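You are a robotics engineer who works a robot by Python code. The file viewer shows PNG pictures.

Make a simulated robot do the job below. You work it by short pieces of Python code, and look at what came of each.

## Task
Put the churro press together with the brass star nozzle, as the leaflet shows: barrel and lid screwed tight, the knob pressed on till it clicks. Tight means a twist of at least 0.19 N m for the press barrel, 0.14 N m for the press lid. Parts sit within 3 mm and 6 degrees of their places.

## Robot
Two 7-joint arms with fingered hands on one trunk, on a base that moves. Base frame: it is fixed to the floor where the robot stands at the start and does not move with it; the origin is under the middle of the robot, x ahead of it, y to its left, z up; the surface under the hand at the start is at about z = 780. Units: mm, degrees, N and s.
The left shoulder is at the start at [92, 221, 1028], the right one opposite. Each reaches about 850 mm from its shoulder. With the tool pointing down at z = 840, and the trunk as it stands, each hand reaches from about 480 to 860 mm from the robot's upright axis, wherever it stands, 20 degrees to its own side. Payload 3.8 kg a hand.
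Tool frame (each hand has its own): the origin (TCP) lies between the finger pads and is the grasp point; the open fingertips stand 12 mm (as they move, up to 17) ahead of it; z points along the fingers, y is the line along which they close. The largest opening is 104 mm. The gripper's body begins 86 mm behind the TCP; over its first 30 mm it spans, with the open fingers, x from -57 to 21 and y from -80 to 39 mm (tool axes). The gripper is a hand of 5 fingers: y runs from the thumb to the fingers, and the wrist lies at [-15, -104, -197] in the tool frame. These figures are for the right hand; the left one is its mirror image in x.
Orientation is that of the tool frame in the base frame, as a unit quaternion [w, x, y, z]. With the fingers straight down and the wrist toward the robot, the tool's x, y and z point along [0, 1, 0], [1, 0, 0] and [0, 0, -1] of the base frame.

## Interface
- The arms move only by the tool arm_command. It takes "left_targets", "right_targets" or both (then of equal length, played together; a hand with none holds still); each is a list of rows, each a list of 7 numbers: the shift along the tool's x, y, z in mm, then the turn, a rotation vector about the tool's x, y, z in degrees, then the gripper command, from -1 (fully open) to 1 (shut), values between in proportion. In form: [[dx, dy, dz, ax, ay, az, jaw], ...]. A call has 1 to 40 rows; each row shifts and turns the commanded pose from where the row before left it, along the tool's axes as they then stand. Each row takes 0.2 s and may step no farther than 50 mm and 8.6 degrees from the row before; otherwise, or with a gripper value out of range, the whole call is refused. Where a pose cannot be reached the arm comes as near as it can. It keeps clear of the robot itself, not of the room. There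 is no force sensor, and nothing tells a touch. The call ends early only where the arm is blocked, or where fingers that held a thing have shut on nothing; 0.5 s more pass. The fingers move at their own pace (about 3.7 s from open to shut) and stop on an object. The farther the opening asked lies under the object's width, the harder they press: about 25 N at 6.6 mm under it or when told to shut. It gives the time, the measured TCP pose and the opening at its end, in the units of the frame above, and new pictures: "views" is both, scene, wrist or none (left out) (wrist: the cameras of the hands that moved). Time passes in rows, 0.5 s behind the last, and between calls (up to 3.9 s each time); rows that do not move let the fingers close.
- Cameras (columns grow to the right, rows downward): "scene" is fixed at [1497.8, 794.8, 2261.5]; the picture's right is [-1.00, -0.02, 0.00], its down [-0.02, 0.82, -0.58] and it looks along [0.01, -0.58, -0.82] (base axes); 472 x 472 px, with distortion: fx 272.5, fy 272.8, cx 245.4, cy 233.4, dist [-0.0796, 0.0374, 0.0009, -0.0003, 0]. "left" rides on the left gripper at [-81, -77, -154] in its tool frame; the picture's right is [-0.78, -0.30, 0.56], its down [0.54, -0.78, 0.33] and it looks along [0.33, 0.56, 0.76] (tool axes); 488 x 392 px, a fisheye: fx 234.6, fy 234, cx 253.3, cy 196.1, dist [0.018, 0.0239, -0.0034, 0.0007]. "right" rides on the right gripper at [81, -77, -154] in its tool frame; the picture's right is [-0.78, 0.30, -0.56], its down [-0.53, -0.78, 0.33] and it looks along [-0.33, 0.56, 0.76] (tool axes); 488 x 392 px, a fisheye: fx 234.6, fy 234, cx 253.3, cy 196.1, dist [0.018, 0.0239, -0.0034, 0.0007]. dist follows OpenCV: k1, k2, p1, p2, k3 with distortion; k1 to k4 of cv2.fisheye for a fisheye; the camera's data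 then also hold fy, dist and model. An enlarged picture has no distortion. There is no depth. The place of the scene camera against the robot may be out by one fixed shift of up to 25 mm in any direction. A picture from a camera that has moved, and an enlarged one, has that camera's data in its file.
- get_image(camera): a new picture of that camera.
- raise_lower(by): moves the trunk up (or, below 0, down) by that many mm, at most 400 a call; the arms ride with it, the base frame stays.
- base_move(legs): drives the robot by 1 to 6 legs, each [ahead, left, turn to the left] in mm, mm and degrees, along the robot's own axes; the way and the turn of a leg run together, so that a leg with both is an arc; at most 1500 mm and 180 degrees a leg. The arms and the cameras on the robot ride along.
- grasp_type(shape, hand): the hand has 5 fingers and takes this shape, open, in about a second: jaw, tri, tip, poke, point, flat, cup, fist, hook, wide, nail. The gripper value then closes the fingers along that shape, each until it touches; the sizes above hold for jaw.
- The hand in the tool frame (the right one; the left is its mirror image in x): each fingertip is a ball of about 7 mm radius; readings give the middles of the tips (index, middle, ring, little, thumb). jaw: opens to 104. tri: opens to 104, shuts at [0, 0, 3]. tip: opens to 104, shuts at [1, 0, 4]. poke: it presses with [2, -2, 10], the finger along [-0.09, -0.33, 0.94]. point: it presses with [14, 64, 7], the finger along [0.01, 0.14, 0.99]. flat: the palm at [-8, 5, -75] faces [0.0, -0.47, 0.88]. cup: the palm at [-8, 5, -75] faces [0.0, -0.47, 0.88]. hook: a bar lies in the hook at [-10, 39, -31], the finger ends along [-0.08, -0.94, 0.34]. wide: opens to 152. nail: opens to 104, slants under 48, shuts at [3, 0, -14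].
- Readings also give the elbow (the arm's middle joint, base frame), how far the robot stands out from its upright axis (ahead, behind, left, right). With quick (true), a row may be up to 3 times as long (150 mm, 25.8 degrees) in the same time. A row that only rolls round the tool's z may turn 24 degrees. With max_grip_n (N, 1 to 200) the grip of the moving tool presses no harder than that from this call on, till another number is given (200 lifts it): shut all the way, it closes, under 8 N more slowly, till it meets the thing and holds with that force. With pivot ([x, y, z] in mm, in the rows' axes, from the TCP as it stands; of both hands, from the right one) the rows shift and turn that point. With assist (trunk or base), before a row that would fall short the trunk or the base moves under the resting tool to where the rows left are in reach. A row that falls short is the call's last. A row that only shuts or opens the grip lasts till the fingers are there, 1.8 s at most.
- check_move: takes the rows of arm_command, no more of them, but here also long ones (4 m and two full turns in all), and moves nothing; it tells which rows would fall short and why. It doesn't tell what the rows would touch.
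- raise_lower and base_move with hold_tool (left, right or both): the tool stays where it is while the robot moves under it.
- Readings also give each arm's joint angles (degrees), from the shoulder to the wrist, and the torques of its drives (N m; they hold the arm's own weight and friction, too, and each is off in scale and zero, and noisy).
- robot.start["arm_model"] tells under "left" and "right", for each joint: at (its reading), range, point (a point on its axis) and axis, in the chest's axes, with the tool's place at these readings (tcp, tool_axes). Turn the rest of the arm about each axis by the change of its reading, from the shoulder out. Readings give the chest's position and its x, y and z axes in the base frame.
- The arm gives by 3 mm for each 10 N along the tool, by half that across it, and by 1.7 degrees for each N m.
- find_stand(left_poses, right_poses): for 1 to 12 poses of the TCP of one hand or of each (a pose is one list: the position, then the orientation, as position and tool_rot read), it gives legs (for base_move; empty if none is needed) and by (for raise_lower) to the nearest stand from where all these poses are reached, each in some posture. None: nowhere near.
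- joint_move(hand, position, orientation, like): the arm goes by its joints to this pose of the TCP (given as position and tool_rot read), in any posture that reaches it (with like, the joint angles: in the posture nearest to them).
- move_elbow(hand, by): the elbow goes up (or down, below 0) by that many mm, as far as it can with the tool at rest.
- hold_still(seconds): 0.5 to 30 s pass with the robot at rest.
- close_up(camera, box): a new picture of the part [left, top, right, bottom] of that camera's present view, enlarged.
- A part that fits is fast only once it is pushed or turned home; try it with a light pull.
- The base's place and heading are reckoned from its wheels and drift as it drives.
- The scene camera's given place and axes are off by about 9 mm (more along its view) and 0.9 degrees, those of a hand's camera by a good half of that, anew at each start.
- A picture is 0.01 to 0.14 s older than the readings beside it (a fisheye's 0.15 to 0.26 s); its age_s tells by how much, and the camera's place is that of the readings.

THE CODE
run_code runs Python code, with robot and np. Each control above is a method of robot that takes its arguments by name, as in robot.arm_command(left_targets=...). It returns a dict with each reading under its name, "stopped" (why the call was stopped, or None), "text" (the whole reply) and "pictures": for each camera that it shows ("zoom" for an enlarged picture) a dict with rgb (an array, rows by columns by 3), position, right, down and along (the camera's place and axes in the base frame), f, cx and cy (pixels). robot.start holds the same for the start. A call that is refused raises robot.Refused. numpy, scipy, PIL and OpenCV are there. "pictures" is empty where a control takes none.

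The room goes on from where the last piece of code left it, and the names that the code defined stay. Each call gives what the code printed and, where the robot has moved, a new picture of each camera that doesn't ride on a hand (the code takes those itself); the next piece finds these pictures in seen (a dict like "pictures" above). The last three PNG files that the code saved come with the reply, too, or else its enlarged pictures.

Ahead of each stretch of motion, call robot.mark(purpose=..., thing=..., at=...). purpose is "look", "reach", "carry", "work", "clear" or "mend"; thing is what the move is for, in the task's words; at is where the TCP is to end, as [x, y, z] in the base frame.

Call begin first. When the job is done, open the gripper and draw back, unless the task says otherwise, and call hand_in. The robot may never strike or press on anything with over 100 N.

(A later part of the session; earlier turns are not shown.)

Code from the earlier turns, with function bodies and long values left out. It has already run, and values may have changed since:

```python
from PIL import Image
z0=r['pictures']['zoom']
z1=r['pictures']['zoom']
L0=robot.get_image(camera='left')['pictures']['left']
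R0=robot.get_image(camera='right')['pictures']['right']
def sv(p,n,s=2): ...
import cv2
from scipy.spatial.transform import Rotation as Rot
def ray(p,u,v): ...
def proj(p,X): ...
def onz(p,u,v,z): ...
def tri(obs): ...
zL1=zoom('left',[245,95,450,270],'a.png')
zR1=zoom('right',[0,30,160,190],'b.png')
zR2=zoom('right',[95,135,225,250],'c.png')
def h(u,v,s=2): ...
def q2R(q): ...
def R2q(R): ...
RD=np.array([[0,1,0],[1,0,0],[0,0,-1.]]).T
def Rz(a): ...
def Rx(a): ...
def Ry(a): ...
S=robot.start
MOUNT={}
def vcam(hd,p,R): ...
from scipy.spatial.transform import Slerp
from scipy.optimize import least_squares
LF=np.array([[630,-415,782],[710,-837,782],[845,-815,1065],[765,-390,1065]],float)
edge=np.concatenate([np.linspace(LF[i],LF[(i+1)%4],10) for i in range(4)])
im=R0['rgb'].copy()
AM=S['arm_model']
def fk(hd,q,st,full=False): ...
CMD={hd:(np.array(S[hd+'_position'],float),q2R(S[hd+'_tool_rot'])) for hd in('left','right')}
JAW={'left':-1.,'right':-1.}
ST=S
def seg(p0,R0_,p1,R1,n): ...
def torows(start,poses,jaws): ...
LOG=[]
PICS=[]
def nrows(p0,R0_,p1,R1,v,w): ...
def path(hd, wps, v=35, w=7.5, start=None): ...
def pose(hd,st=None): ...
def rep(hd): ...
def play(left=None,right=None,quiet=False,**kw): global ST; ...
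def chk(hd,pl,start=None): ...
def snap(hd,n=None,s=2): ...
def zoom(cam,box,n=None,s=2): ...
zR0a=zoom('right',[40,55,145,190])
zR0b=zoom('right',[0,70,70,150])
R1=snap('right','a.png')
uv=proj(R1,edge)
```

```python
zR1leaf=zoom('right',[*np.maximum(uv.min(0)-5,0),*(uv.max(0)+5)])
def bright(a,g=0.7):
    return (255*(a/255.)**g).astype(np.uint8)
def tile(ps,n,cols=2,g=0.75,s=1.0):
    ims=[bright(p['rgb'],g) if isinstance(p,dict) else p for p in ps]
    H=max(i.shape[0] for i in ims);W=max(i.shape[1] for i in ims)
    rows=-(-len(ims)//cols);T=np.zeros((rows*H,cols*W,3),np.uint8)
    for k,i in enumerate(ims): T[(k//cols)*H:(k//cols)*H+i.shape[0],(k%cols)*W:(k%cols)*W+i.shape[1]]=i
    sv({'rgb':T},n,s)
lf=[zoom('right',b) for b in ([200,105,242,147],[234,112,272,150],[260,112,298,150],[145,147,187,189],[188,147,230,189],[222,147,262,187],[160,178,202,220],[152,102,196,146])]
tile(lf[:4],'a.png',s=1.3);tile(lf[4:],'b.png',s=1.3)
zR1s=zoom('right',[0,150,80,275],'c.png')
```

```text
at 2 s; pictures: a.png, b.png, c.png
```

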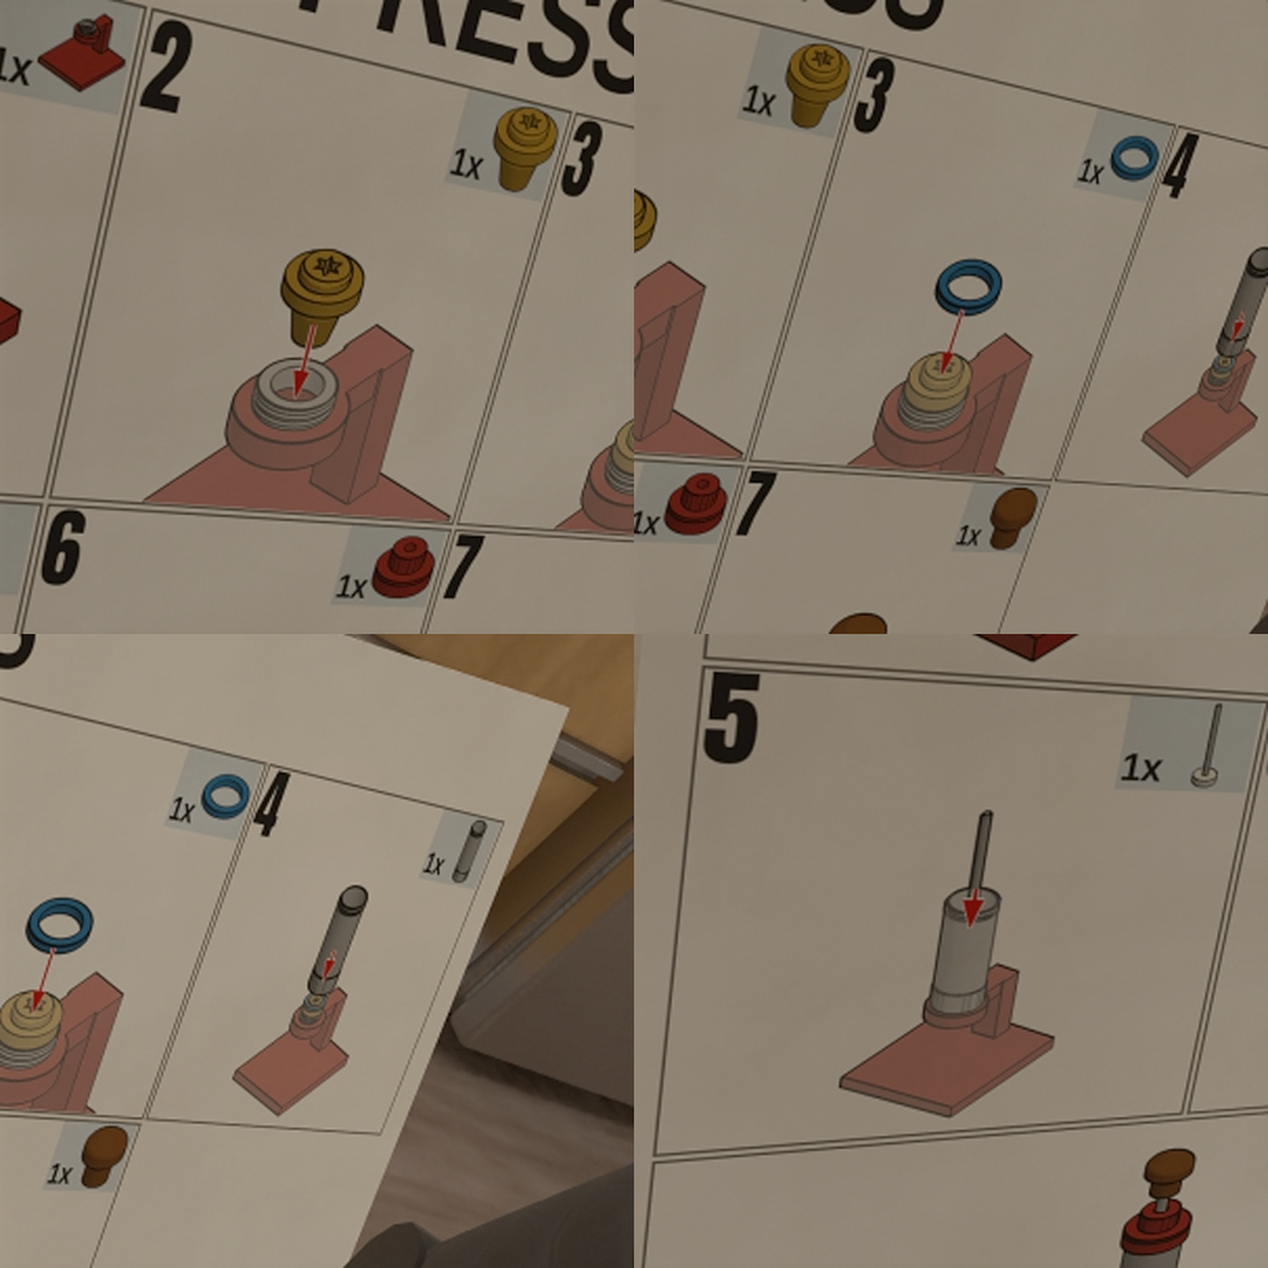

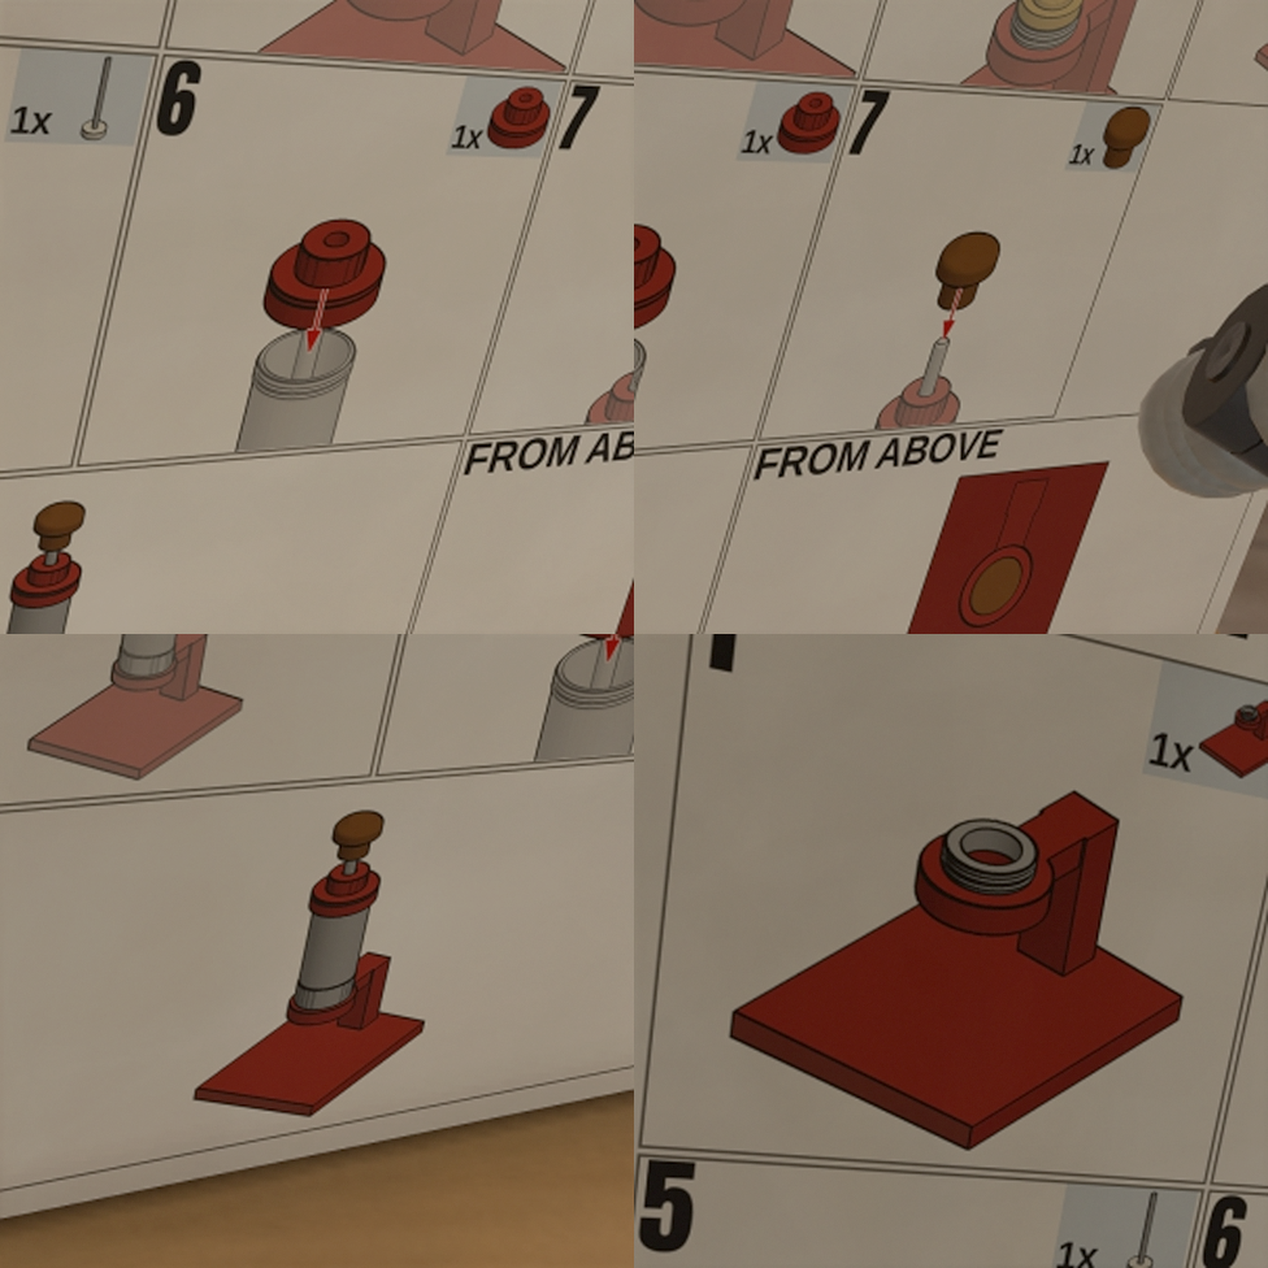

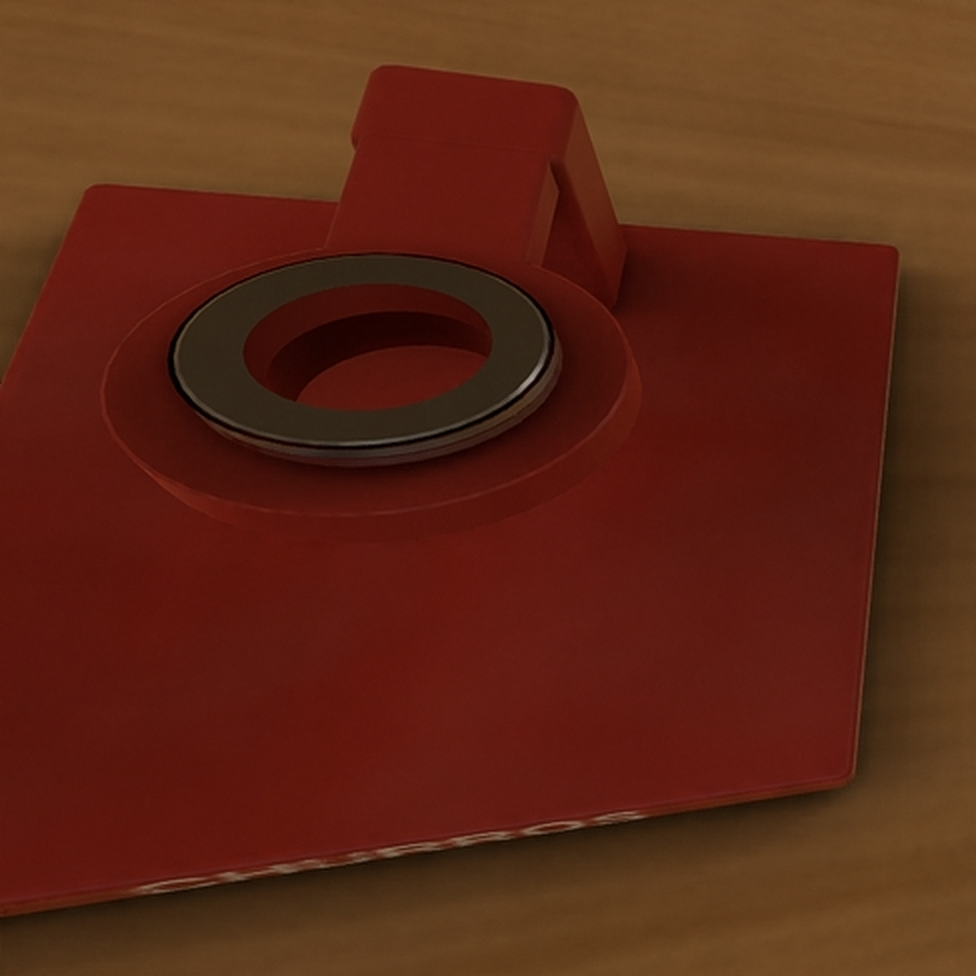

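```python
p,R=pose('right');print(R.T@(R1['position']-p))
zLa=zoom('left',[355,95,455,195],'a.png')
zLb=zoom('left',[250,140,370,270],'b.png')
zLc=zoom('left',[415,40,488,160],'c.png')
print(zLa['position'],L0['position'],zLa['along']*100,L0['along']*100)
p,R=pose('left');print(R.T@(zLa['position']-p))
```

```text
[  80.61  -77.1  -155.57]
[ 404.1  147.1 1301.9] [ 404.3  147.2 1301.7] [ 55.66  33.46 -76.05] [ 55.68  33.46 -76.03]
[ -80.92  -76.08 -153.59]
at 2 s; pictures: a.png, b.png, c.png
```

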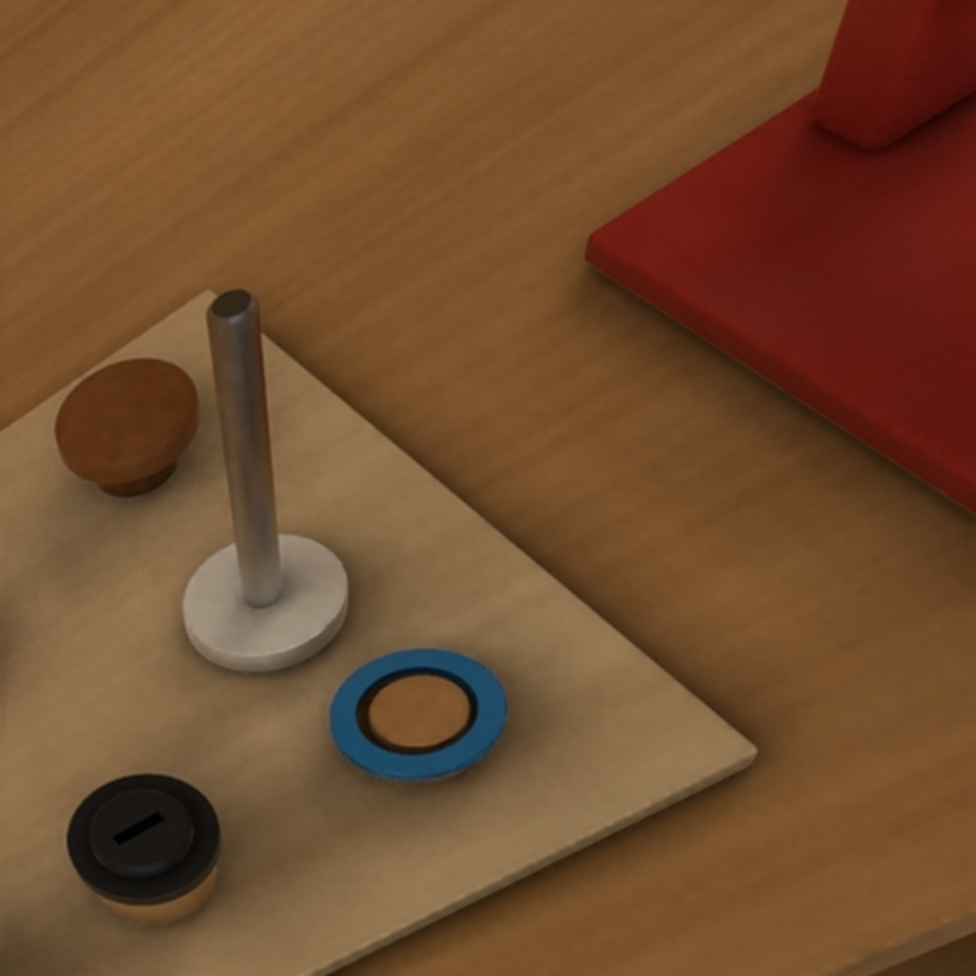

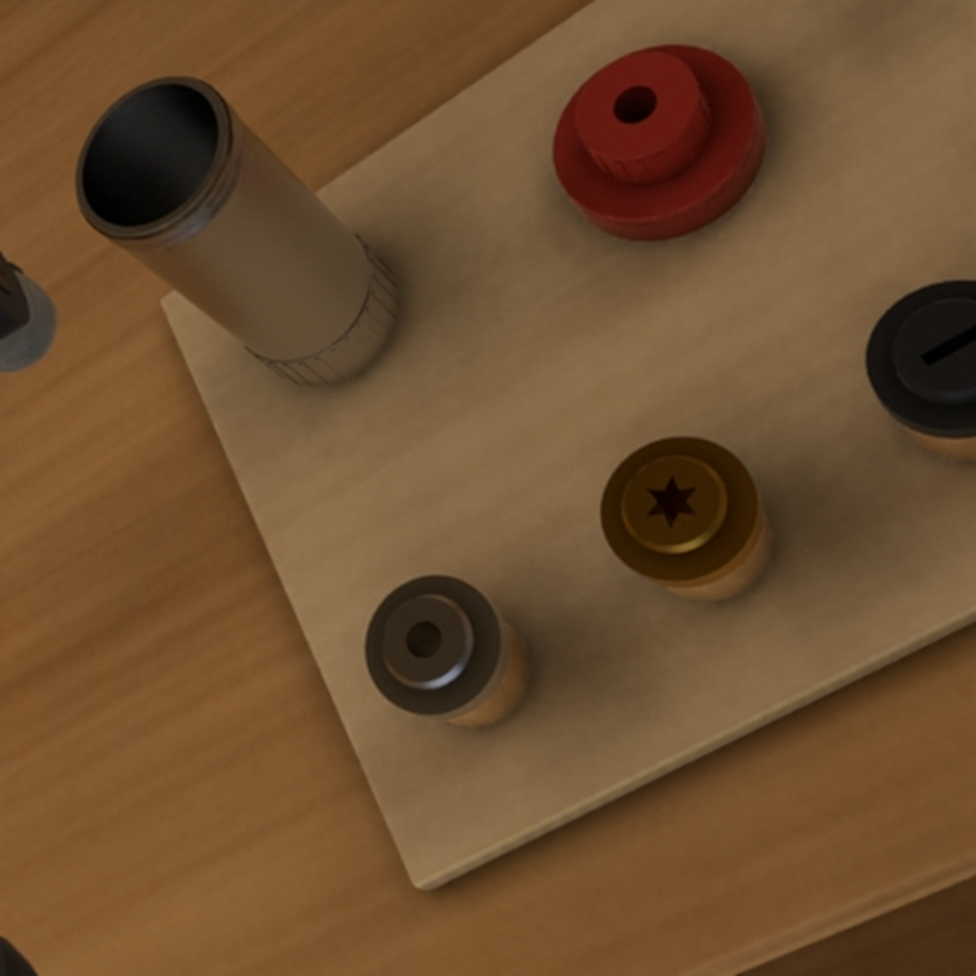

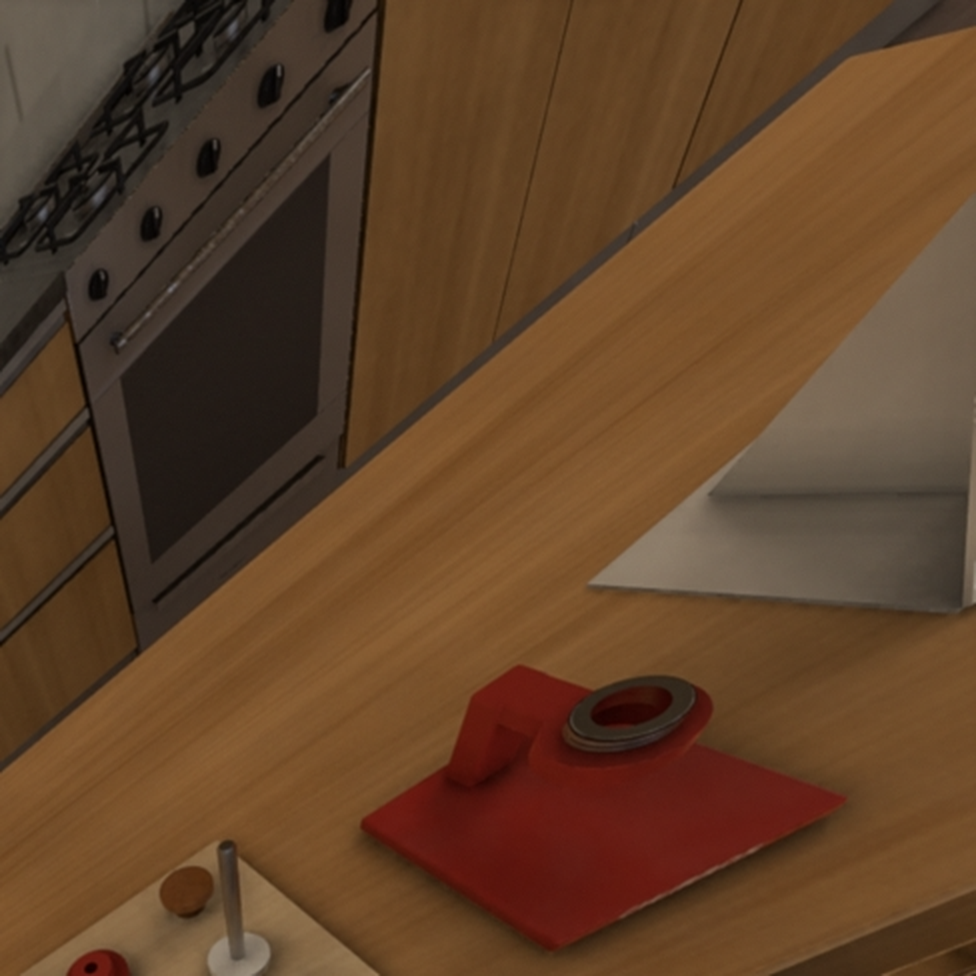

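```python
sv(zR0a,'a.png');sv(z0,'b.png')
z2=zoom('scene',[322,135,412,250],'c.png')
```

```text
at 2 s; pictures: a.png, b.png, c.png
```

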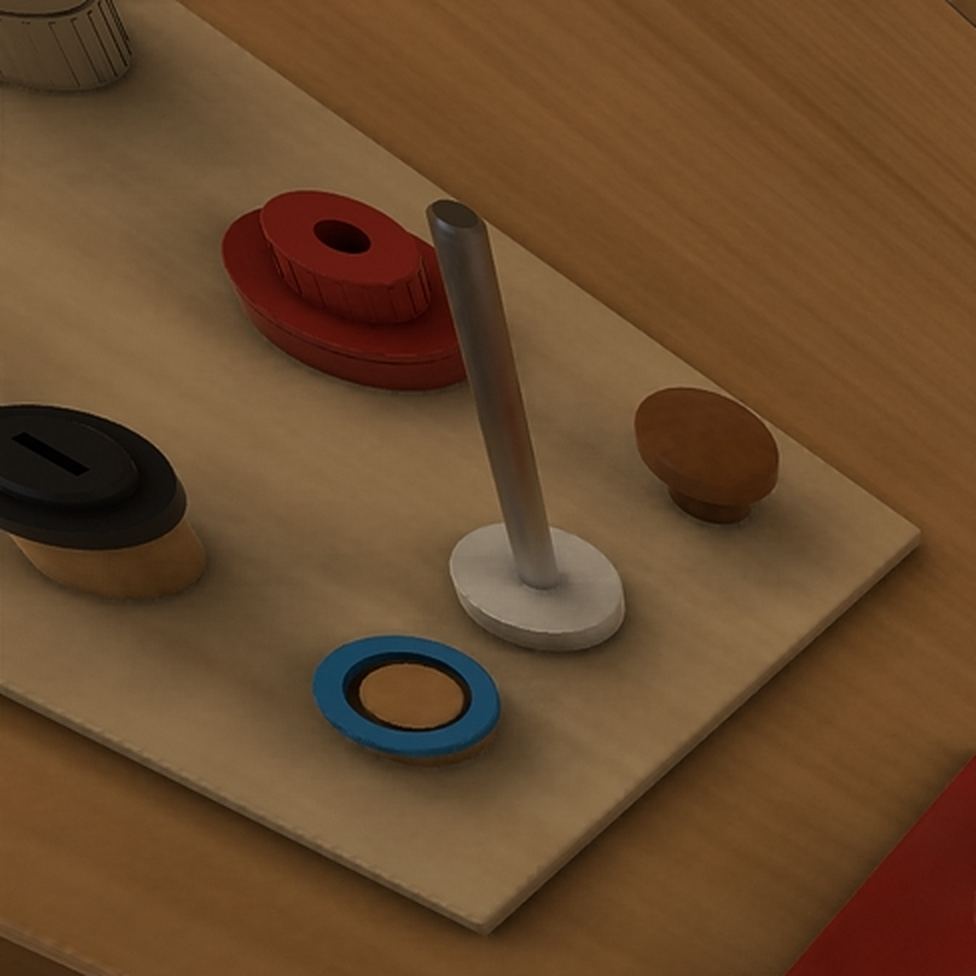

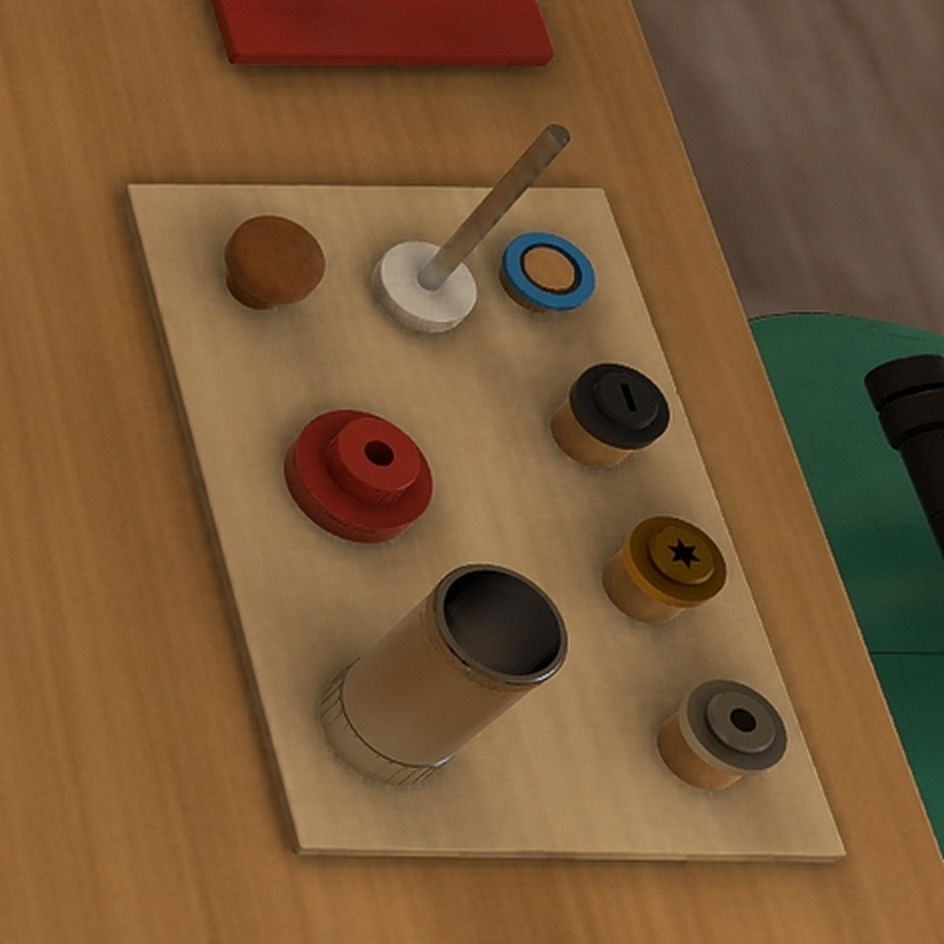

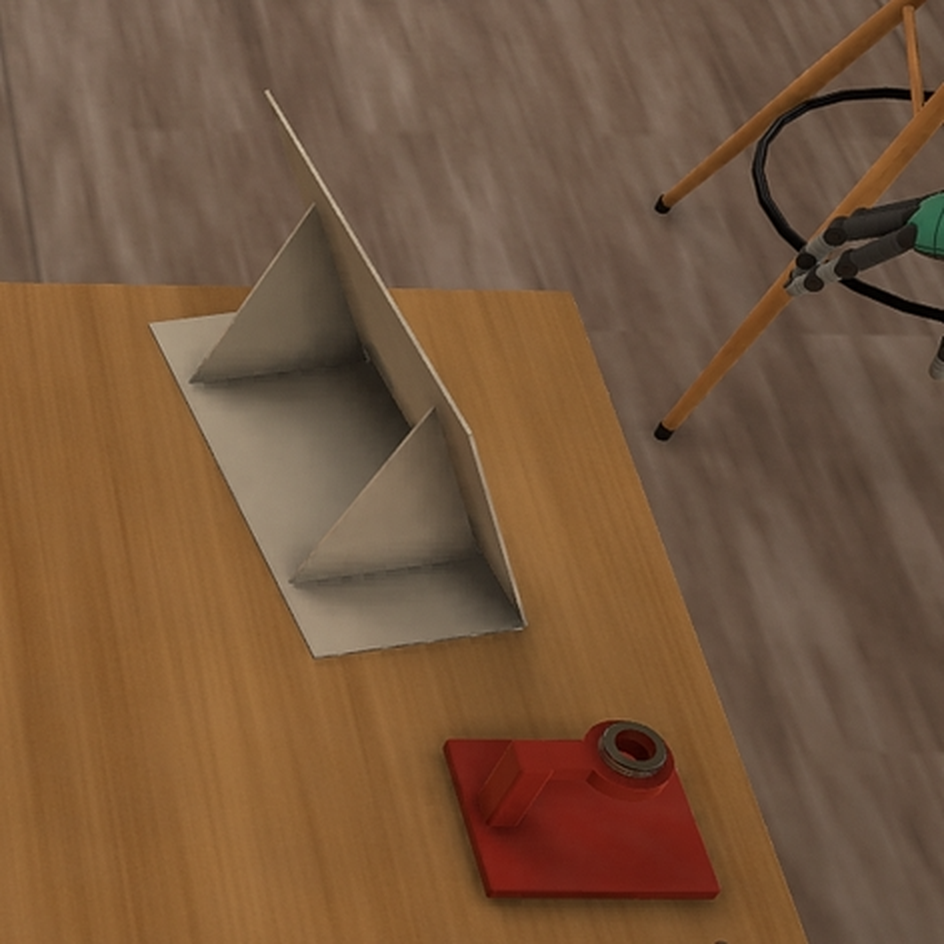

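```python
def orth(M):
    u,s,v=np.linalg.svd(M);return u@v
Mr=orth((MOUNT['right'][1]+np.diag([-1,1,1])@MOUNT['left'][1]@np.diag([-1,1,1]))/2)
NOM={'right':(np.array([81,-77,-154.3]),Mr),'left':(np.array([-81,-77,-154.3]),np.diag([-1,1,1])@Mr@np.diag([-1,1,1]))}
V={};PRI={}
def par(n,v,s=None):
    v=np.atleast_1d(np.array(v,float))
    if n not in V: V[n]=v.copy()
    if s is not None: PRI[n]=(v.copy(),np.ones(len(v))*np.array(s,float))
par('m_left',[0]*6,[4,4,4,.5,.5,.5]);par('m_right',[0]*6,[4,4,4,.5,.5,.5]);par('m_scene',[0]*6,[18,18,22,.9,.9,.9])
STN={}
EPOCH=0
def rv(v): return cv2.Rodrigues(np.radians(np.array(v,float)))[0]
def station(p,name):
    p['st']=name
    if p['hand']=='scene' or name in STN: return
    t,M=NOM[p['hand']];A=orth(np.stack([p['right'],p['down'],p['along']],1))
    Rc=A@M.T;R=orth((Rc+p['tool'][1])/2)
    pc=p['position']-Rc@t
    STN[name]=dict(p=(pc+p['tool'][0])/2,R=R,epoch=EPOCH,hand=p['hand'])
    print('station',name,'cam-vs-tool',pc-p['tool'][0],np.degrees(Rot.from_matrix(Rc@p['tool'][1].T).as_rotvec()))
    par('s_'+name,[0]*6,[.5,.5,.5,.1,.1,.1])
def stpose(name):
    s=STN[name];e=V['s_'+name]
    p=s['p']+e[:3];R=rv(e[3:])@s['R']
    k='e_%d'%s['epoch']
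    if k in V:
        e=V[k];Q=rv([0,0,e[2]]);p=Q@p+[e[0],e[1],0];R=Q@R
    return p,R
def cal(p):
    m=V['m_'+p['hand']]
    if p['hand']=='scene':
        A=orth(np.stack([p['right'],p['down'],p['along']],1))@rv(m[3:]);o=p['position']+m[:3]
    else:
        tp,R=stpose(p['st']);t,M=NOM[p['hand']]
        o=tp+R@(t+m[:3]);A=R@M@rv(m[3:])
    d=dict(p);d.update(position=o,right=A[:,0],down=A[:,1],along=A[:,2]);return d
def camdirs(p,uv):
    q=dict(p);q.update(position=np.zeros(3),right=np.array([1.,0,0]),down=np.array([0,1.,0]),along=np.array([0,0,1.]))
    return np.array([ray(q,u,v)[1] for u,v in uv])
PT={}  # name -> (xy param, z param)
def defpt(n,X,xy=None,z=None):
    xy=xy or n+'_xy';z=z or n+'_z';par(xy,X[:2]);par(z,X[2]);PT[n]=(xy,z)
def P3(n): return np.concatenate([V[PT[n][0]],V[PT[n][1]]])
OBS=[];COBS=[];EXTRA=[]
def ob(p,d,s=2,sig=1.5):
    for n,uv in d.items():
        u,v=h(uv[0],uv[1],s);sg=(uv[2] if len(uv)>2 else sig)/s
        OBS.append((p,n,np.array([u,v]),sg))
def circ_res(c,dirs,C,r):
    A=np.stack([c['right'],c['down'],c['along']],1);D=dirs@A.T;o=c['position']
    t=(C[2]-o[2])/D[:,2];X=o+D*t[:,None];e=X[:,:2]-C[:2];rr=np.linalg.norm(e,axis=1)
    n=e/rr[:,None];k=(n*D[:,:2]).sum(1)/D[:,2]
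    return (rr-r)/np.sqrt(1+k*k)
def resid(detail=False):
    cache={};out=[]
    def C(p):
        if id(p) not in cache: cache[id(p)]=cal(p)
        return cache[id(p)]
    for p,n,uv,sg in OBS:
        e=(proj(C(p),P3(n))[0]-uv)/sg;out.append(e)
        if detail and np.abs(e).max()>2: print('  res',p['st'],n,e)
    for p,n,dirs,sg in COBS:
        e=circ_res(C(p),dirs,P3(n),V[n+'_r'][0]);out.append(e/sg)
        if detail and e.std()>0.15: print('  circ',p['st'],n,round(e.mean(),2),round(e.std(),2))
    for f in EXTRA: out.append(np.atleast_1d(f()))
    return np.concatenate(out)
def solve(free=None,show=()):
    names=free or list(V);idx=np.cumsum([0]+[len(V[n]) for n in names])
    def f(x):
        for i,n in enumerate(names): V[n]=x[idx[i]:idx[i+1]].copy()
        r=resid();r=np.sign(r)*np.sqrt(8*(np.sqrt(1+r*r/4)-1)+1e-18)
        return np.concatenate([r]+[(V[n]-PRI[n][0])/PRI[n][1] for n in names if n in PRI]+[(x-x0)*1e-3])
    x0=np.concatenate([V[n] for n in names])
    s=least_squares(f,x0,max_nfev=25,x_scale='jac');f(s.x)
    sd=np.sqrt(np.diag(np.linalg.inv(s.jac.T@s.jac)))
    global SD
    SD={n:sd[idx[i]:idx[i+1]] for i,n in enumerate(names)}
    print('cost',round(s.cost,1),'n',len(s.fun)-2*len(x0));resid(True)
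    for n in names:
        if n.startswith(('m_','e_')) or any(n.startswith(k) for k in show): print(n,V[n],'+-',SD[n])
for p in (z0,z1,z2): p['hand']='scene';p['st']='scene'
for p in (L0,zL1,zLa,zLb,zLc): station(p,'L0')
for p in (R0,zR1,zR2,zR0a,zR0b): station(p,'R0')
for p in (R1,zR1leaf,zR1s): station(p,'R1')
for n,X in dict(star=[590,175,835],slit=[590,90,835],round=[590,258,835],peg=[589,4,810],rodtop=[652,10,960],lidhole=[717,119,825],barreltop=[734,244,930],collar=[620,-210,890],
  lfTL=[765,-390,1063],lfTR=[845,-815,1063],lfBL=[630,-415,782],lfKL=[817,-380,782],tabNR=[480,-837,780],postFL=[700,-200,880],postFR=[700,-230,880]).items():
    defpt(n,X,z={'slit':'star_z','round':'star_z','lfTR':'lfTL_z','postFR':'postFL_z'}.get(n))
for n,X in dict(matFR=[790,-60,788],matNR=[540,-60,788],matNL=[540,300,788],matFL=[790,300,788]).items(): defpt(n,X,z='mat_z')
for n,X in dict(plFL=[720,-140,792],plNL=[540,-140,792],plNR=[540,-280,792],plFR=[720,-280,792]).items(): defpt(n,X,z='pl_z')
ob(zLa,dict(rodtop=(232,302),peg=(419,711),slit=(138,829),matFR=(209,289,3),matNR=(758,749,3),plFL=(588,236,5)))
ob(zLb,dict(star=(671.5,501.5),round=(423.5,639.5),lidhole=(634.5,104),barreltop=(152,155,2.5),matFL=(160,301,3),matNL=(419,885,3)))
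ob(zLc,dict(collar=(632,707),plFL=(361,820,3),plNL=(553,941,3),plNR=(847,797,3),lfKL=(588,584,2),postFR=(521,664,3),postFL=(472,694,3)))
ob(zR0a,dict(rodtop=(455,214),peg=(411,695),slit=(51,454),lidhole=(342,236),matFR=(921,530,3),matNR=(483,926,3)))
ob(zR1,dict(star=(177,649),barreltop=(204,313,3)))
ob(zR2,dict(collar=(591,369),plFL=(467,155,3),plNL=(105,579,3),plNR=(596,824,3),plFR=(835,398,3),postFL=(676,161,3),postFR=(761,219,3)))
ob(R0,dict(lfKL=(488,352),lfBL=(461,485),lfTL=(633,277),tabNR=(658,690,2)),sig=1.2)
ob(R1,dict(lfKL=(229,306)),sig=1.2)
ob(zR1leaf,dict(lfKL=(43,560),lfBL=(153,918),lfTL=(218,148),lfTR=(936,379)),sig=2)
ob(zR1s,dict(collar=(370,345,2),plFL=(88,183,3),plFR=(899,245,3),plNR=(855,776,3),postFL=(374,64,4),postFR=(574,87,4)))
ob(z0,dict(star=(683.5,553.5),slit=(627.5,397.5),round=(742.5,720),peg=(549,269),rodtop=(560,131),lidhole=(379,453),barreltop=(501.5,622.5),matFR=(128,184),matNR=(602,188),matNL=(845,854),matFL=(299,849)),sig=1.2)
ob(z2,dict(collar=(635,744),plFL=(488,891),plNL=(720,890),plFR=(445,741),lfKL=(315,657),lfBL=(525,627),lfTL=(470,433),lfTR=(267,91),tabNR=(572,292)),sig=1.5)
par('tabNR_z',780,8)
EXTRA.append(lambda:(V['lfKL_z']-V['tabNR_z']-2)/1.5)
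EXTRA.append(lambda:(V['lfKL_z']-V['lfBL_z'])/1.5)
solve()
for n in PT: print(n,P3(n),SD[PT[n][0]],SD[PT[n][1]])
```

```text
station L0 cam-vs-tool [ 0.94  0.31 -0.48] [ 0.1   0.01 -0.04]
station R0 cam-vs-tool [0.58 1.33 0.77] [ 0.1  -0.01 -0.04]
station R1 cam-vs-tool [-0.02 -0.01  1.28] [-0.01 -0.05  0.17]
cost 51.2 n 82
m_left [ 2.92 -2.79 -2.12  0.13 -0.   -0.08] +- [2.94 2.66 2.76 0.26 0.2  0.21]
m_right [-11.26 -12.12  -2.48  -0.66  -0.19   0.12] +- [1.99 1.86 2.66 0.2  0.19 0.23]
m_scene [-1.54  5.72  8.86 -0.26 -0.34  1.29] +- [9.91 9.   9.22 0.16 0.21 0.25]
star [592.18 178.57 832.67] [3.19 3.28] [4.07]
slit [591.12  91.81 832.67] [2.95 2.86] [4.07]
round [593.34 265.3  832.67] [3.46 3.75] [4.07]
peg [589.81   0.09 804.05] [2.76 2.52] [4.21]
rodtop [656.66   6.95 959.97] [2.92 2.64] [3.44]
lidhole [724.36 119.66 825.15] [3.61 3.28] [4.14]
barreltop [745.87 252.64 925.51] [3.99 3.92] [3.72]
collar [ 619.37 -221.78  887.85] [2.5  2.15] [3.76]
lfTL [ 758.72 -405.9  1044.46] [3.41 3.02] [3.23]
lfTR [ 827.95 -834.3  1044.46] [4.47 5.8 ] [3.23]
lfBL [ 609.09 -431.03  778.35] [2.63 2.8 ] [4.55]
lfKL [ 800.65 -399.62  778.26] [3.72 3.19] [4.46]
tabNR [ 448.28 -863.31  777.05] [3.69 5.75] [4.54]
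postFL [ 706.63 -208.24  872.53] [3.16 2.46] [4.]
postFR [ 706.45 -239.03  872.53] [3.16 2.48] [4.]
matFR [797.17 -63.5  786.78] [3.72 2.98] [4.32]
matNR [533.92 -60.58 786.78] [2.5  2.28] [4.32]
matNL [538.55 315.59 786.78] [3.59 4.  ] [4.32]
matFL [803.05 313.64 786.78] [4.5 4.4] [4.32]
plFL [ 718.78 -148.24  790.87] [3.22 2.54] [4.28]
plNL [ 534.89 -146.6   790.87] [2.37 2.14] [4.28]
plNR [ 533.49 -296.75  790.87] [2.16 2.1 ] [4.28]
plFR [ 716.2  -299.48  790.87] [3.15 2.64] [4.28]
at 2 s; pictures: none, as the robot has not moved
```

```python
def draw(p,curves,n=None,s=2,g=0.7,calib=True):
    c=cal(p) if calib else p
    im=cv2.resize(bright(p['rgb'],g),None,fx=s,fy=s,interpolation=cv2.INTER_CUBIC)
    cols=[(0,255,0),(255,255,0),(0,255,255),(255,0,255),(255,128,0),(255,255,255)]
    for i,X in enumerate(curves):
        uv=(proj(c,X)+.5)*s-.5
        for u,v in uv:
            if abs(u)<5000 and abs(v)<5000: cv2.circle(im,(int(round(u*16)),int(round(v*16))),14,cols[i%6],-1,cv2.LINE_AA,4)
    if n: Image.fromarray(im).save(n)
    return im
def ball(p,X,r,n=24):
    o=cal(p)['position'];d=X-o;d/=np.linalg.norm(d);a=np.cross(d,[0.1,0.2,1]);a/=np.linalg.norm(a);b=np.cross(d,a)
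    t=np.linspace(0,2*np.pi,n,endpoint=False)
    return X+r*(np.outer(np.cos(t),a)+np.outer(np.sin(t),b))
def circle(C,r,n=40):
    t=np.linspace(0,2*np.pi,n,endpoint=False)
    return np.array(C,float)+r*np.stack([np.cos(t),np.sin(t),0*t],1)
def tipsW(p):
    tp,R=stpose(p['st']);return tp+p['tips']@R.T
fR=zoom('right',[250,135,335,220]);station(fR,'R1')
fL=zoom('left',[172,135,257,220]);station(fL,'L0')
tR=zoom('right',[205,260,275,330]);station(tR,'R1')
tL=zoom('left',[232,260,302,330]);station(tL,'L0')
draw(fR,[ball(fR,X,7) for X in tipsW(fR)],'a.png')
draw(fL,[ball(fL,X,7) for X in tipsW(fL)],'b.png')
tile([draw(q,[ball(q,X,7) for X in tipsW(q)],s=1) for q in (tR,tL)],'c.png',s=1)
print([(q['f'],q['cx'],q['cy']) for q in (fR,fL,tR,tL)])
```

```text
[(1268.1, 18.0, 352.2), (1269.8, 467.6, 352.3), (1328.5, 329.9, -371.8), (1328.5, 155.3, -371.8)]
at 2 s; pictures: a.png, b.png, c.png
```

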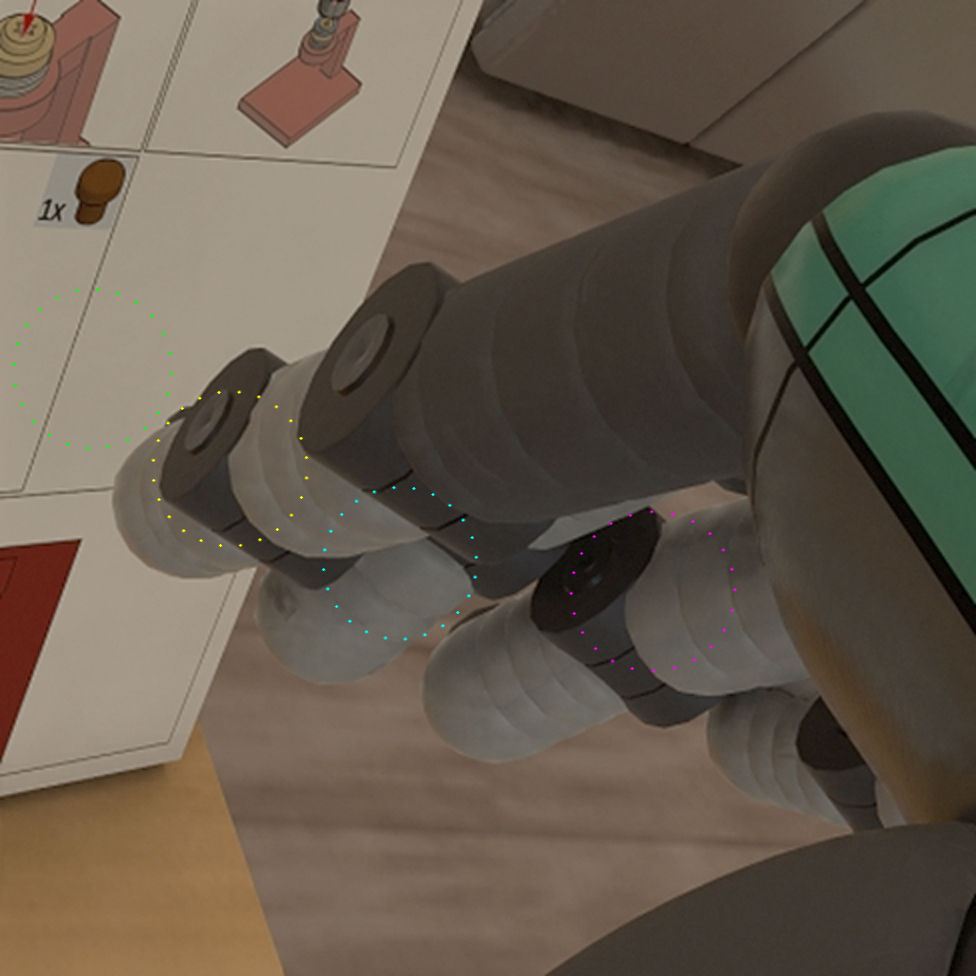

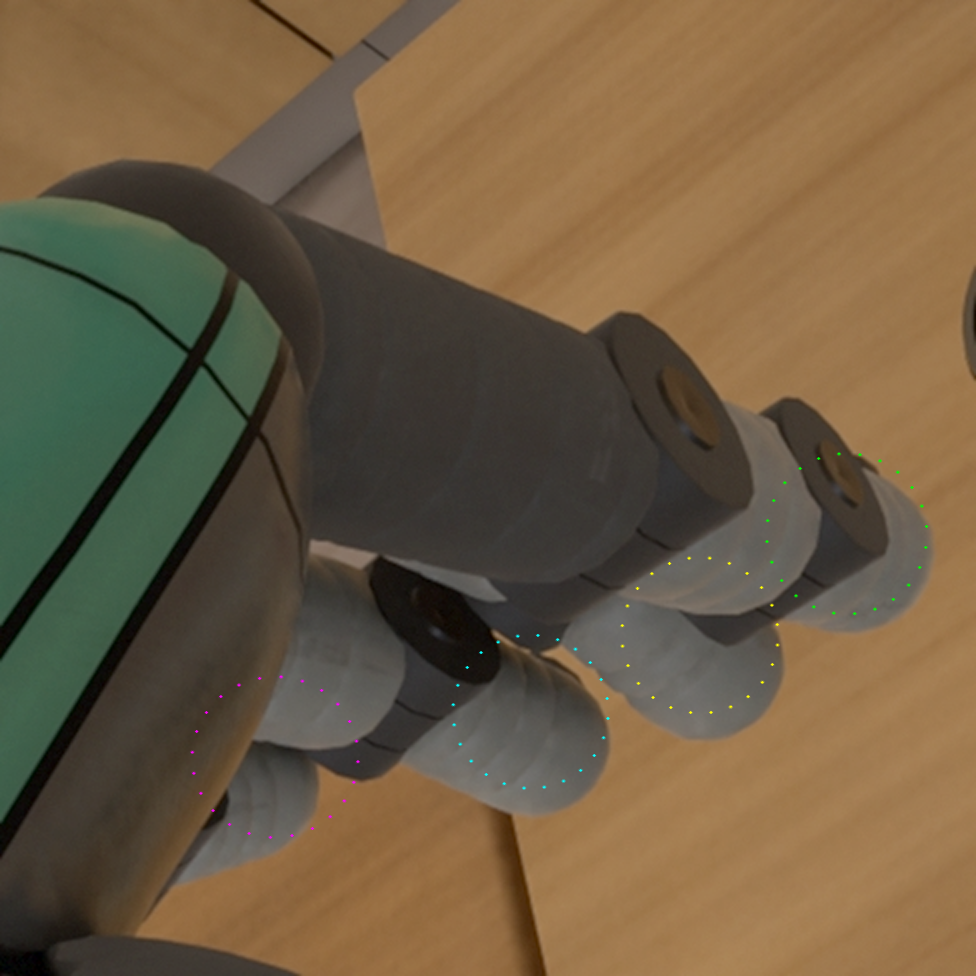

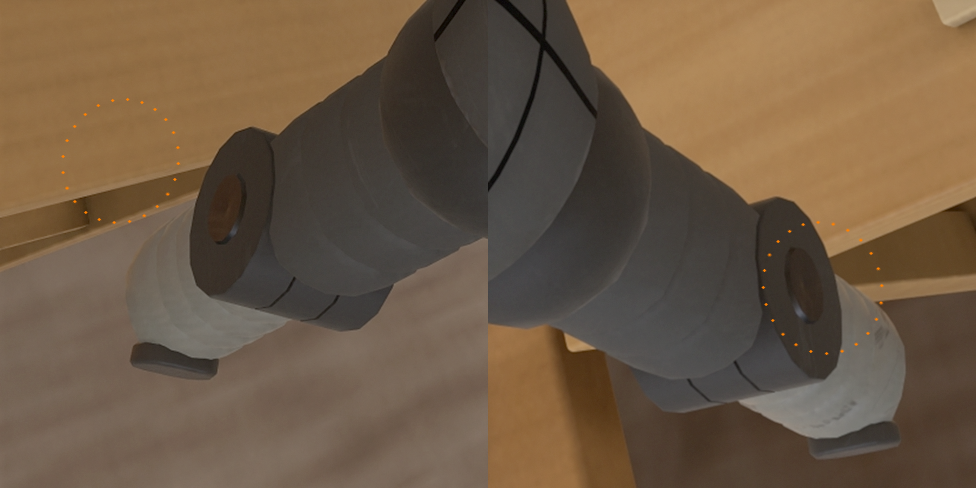

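```python
TOBS=[]
def tipob(p,i,uv,s=2,sig=0.7):
    TOBS.append((p,i,camdirs(p,[h(*uv,s)])[0],sig))
def tipres():
    out=[]
    for p,i,d,sg in TOBS:
        t,M=NOM[p['hand']];m=V['m_'+p['hand']]
        c=(M@rv(m[3:])).T@(p['tips'][i]-t-m[:3])
        out.append((c-d*(c@d))[:2]/sg)
    return np.concatenate(out)
for i,u in enumerate([(193,497),(335,605),(500,685)]): tipob(fR,i,u)
for i,u in enumerate([(853,552),(705,661),(532,738)]): tipob(fL,i,u)
tipob(fR,3,(787,745),sig=1.2);tipob(fL,3,(238,785),sig=1.2)
tipob(tR,4,(186,297),1);tipob(tL,4,(354,376),1)
EXTRA.append(tipres)
solve(show=('s_',))
print(tipres())
for n in PT: print(n,P3(n),SD[PT[n][0]],SD[PT[n][1]])
```

```text
cost 108.4 n 102
  res R0 collar [ 2.06 -0.16]
  res R0 lfTL [-0.13  2.55]
  res R1 collar [-0.55  2.24]
m_left [ 5.91  7.12  4.9  -0.22 -0.   -0.27] +- [0.95 0.96 1.09 0.22 0.17 0.13]
m_right [-0.33 -2.42  1.97 -0.8  -0.28 -0.44] +- [0.96 0.98 1.05 0.17 0.15 0.13]
m_scene [-2.8  12.83 -3.53 -0.24 -0.52  1.01] +- [7.08 5.08 6.55 0.15 0.19 0.17]
s_L0 [-0.2   0.39  0.03 -0.01  0.02  0.  ] +- [0.49 0.49 0.49 0.1  0.1  0.1 ]
s_R0 [ 0.9  -2.24  0.29 -0.21 -0.21 -0.56] +- [0.45 0.44 0.46 0.09 0.09 0.08]
s_R1 [-0.7   1.85 -0.29  0.21  0.16  0.58] +- [0.47 0.46 0.47 0.09 0.09 0.09]
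[ 0.   -0.4  -0.66 -1.4   0.13  0.68  0.58  0.16 -0.31 -0.28 -0.97 -0.02 -1.48 -1.2   1.02  0.15 -1.51 -3.5   0.62 -1.52]
star [598.77 182.75 827.78] [1.75 1.08] [2.5]
slit [598.12  96.71 827.78] [1.67 0.86] [2.5]
round [599.37 269.12 827.78] [1.85 1.4 ] [2.5]
peg [597.25   5.54 799.66] [1.63 0.76] [2.59]
rodtop [663.68  13.18 955.16] [1.62 0.7 ] [1.92]
lidhole [730.42 124.88 819.72] [2.14 1.03] [2.58]
barreltop [750.99 257.17 919.36] [2.31 1.39] [2.29]
collar [ 628.83 -215.08  882.45] [1.53 0.89] [2.25]
lfTL [ 768.62 -397.62 1040.07] [2.24 1.61] [1.85]
lfTR [ 840.02 -820.61 1040.07] [2.79 3.92] [1.85]
lfBL [ 618.98 -424.69  773.63] [1.8  1.82] [3.07]
lfKL [ 809.49 -391.28  773.39] [2.5  1.83] [2.98]
tabNR [ 460.67 -856.33  772.39] [2.84 4.61] [3.22]
postFL [ 715.8  -200.96  867.  ] [2.13 1.08] [2.58]
postFR [ 715.85 -231.75  867.  ] [2.14 1.14] [2.58]
matFR [803.88 -56.78 781.97] [2.34 1.13] [2.67]
matNR [541.98 -55.21 781.97] [1.55 0.86] [2.67]
matNL [544.5  318.91 781.97] [1.99 1.69] [2.67]
matFL [807.61 318.46 781.97] [2.68 1.73] [2.67]
plFL [ 726.33 -141.08  786.13] [2.08 1.03] [2.67]
plNL [ 543.39 -140.42  786.13] [1.55 0.99] [2.67]
plNR [ 542.97 -290.77  786.13] [1.47 1.18] [2.67]
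plFR [ 724.9  -292.25  786.13] [2.1  1.39] [2.67]
at 2 s; pictures: none, as the robot has not moved
```

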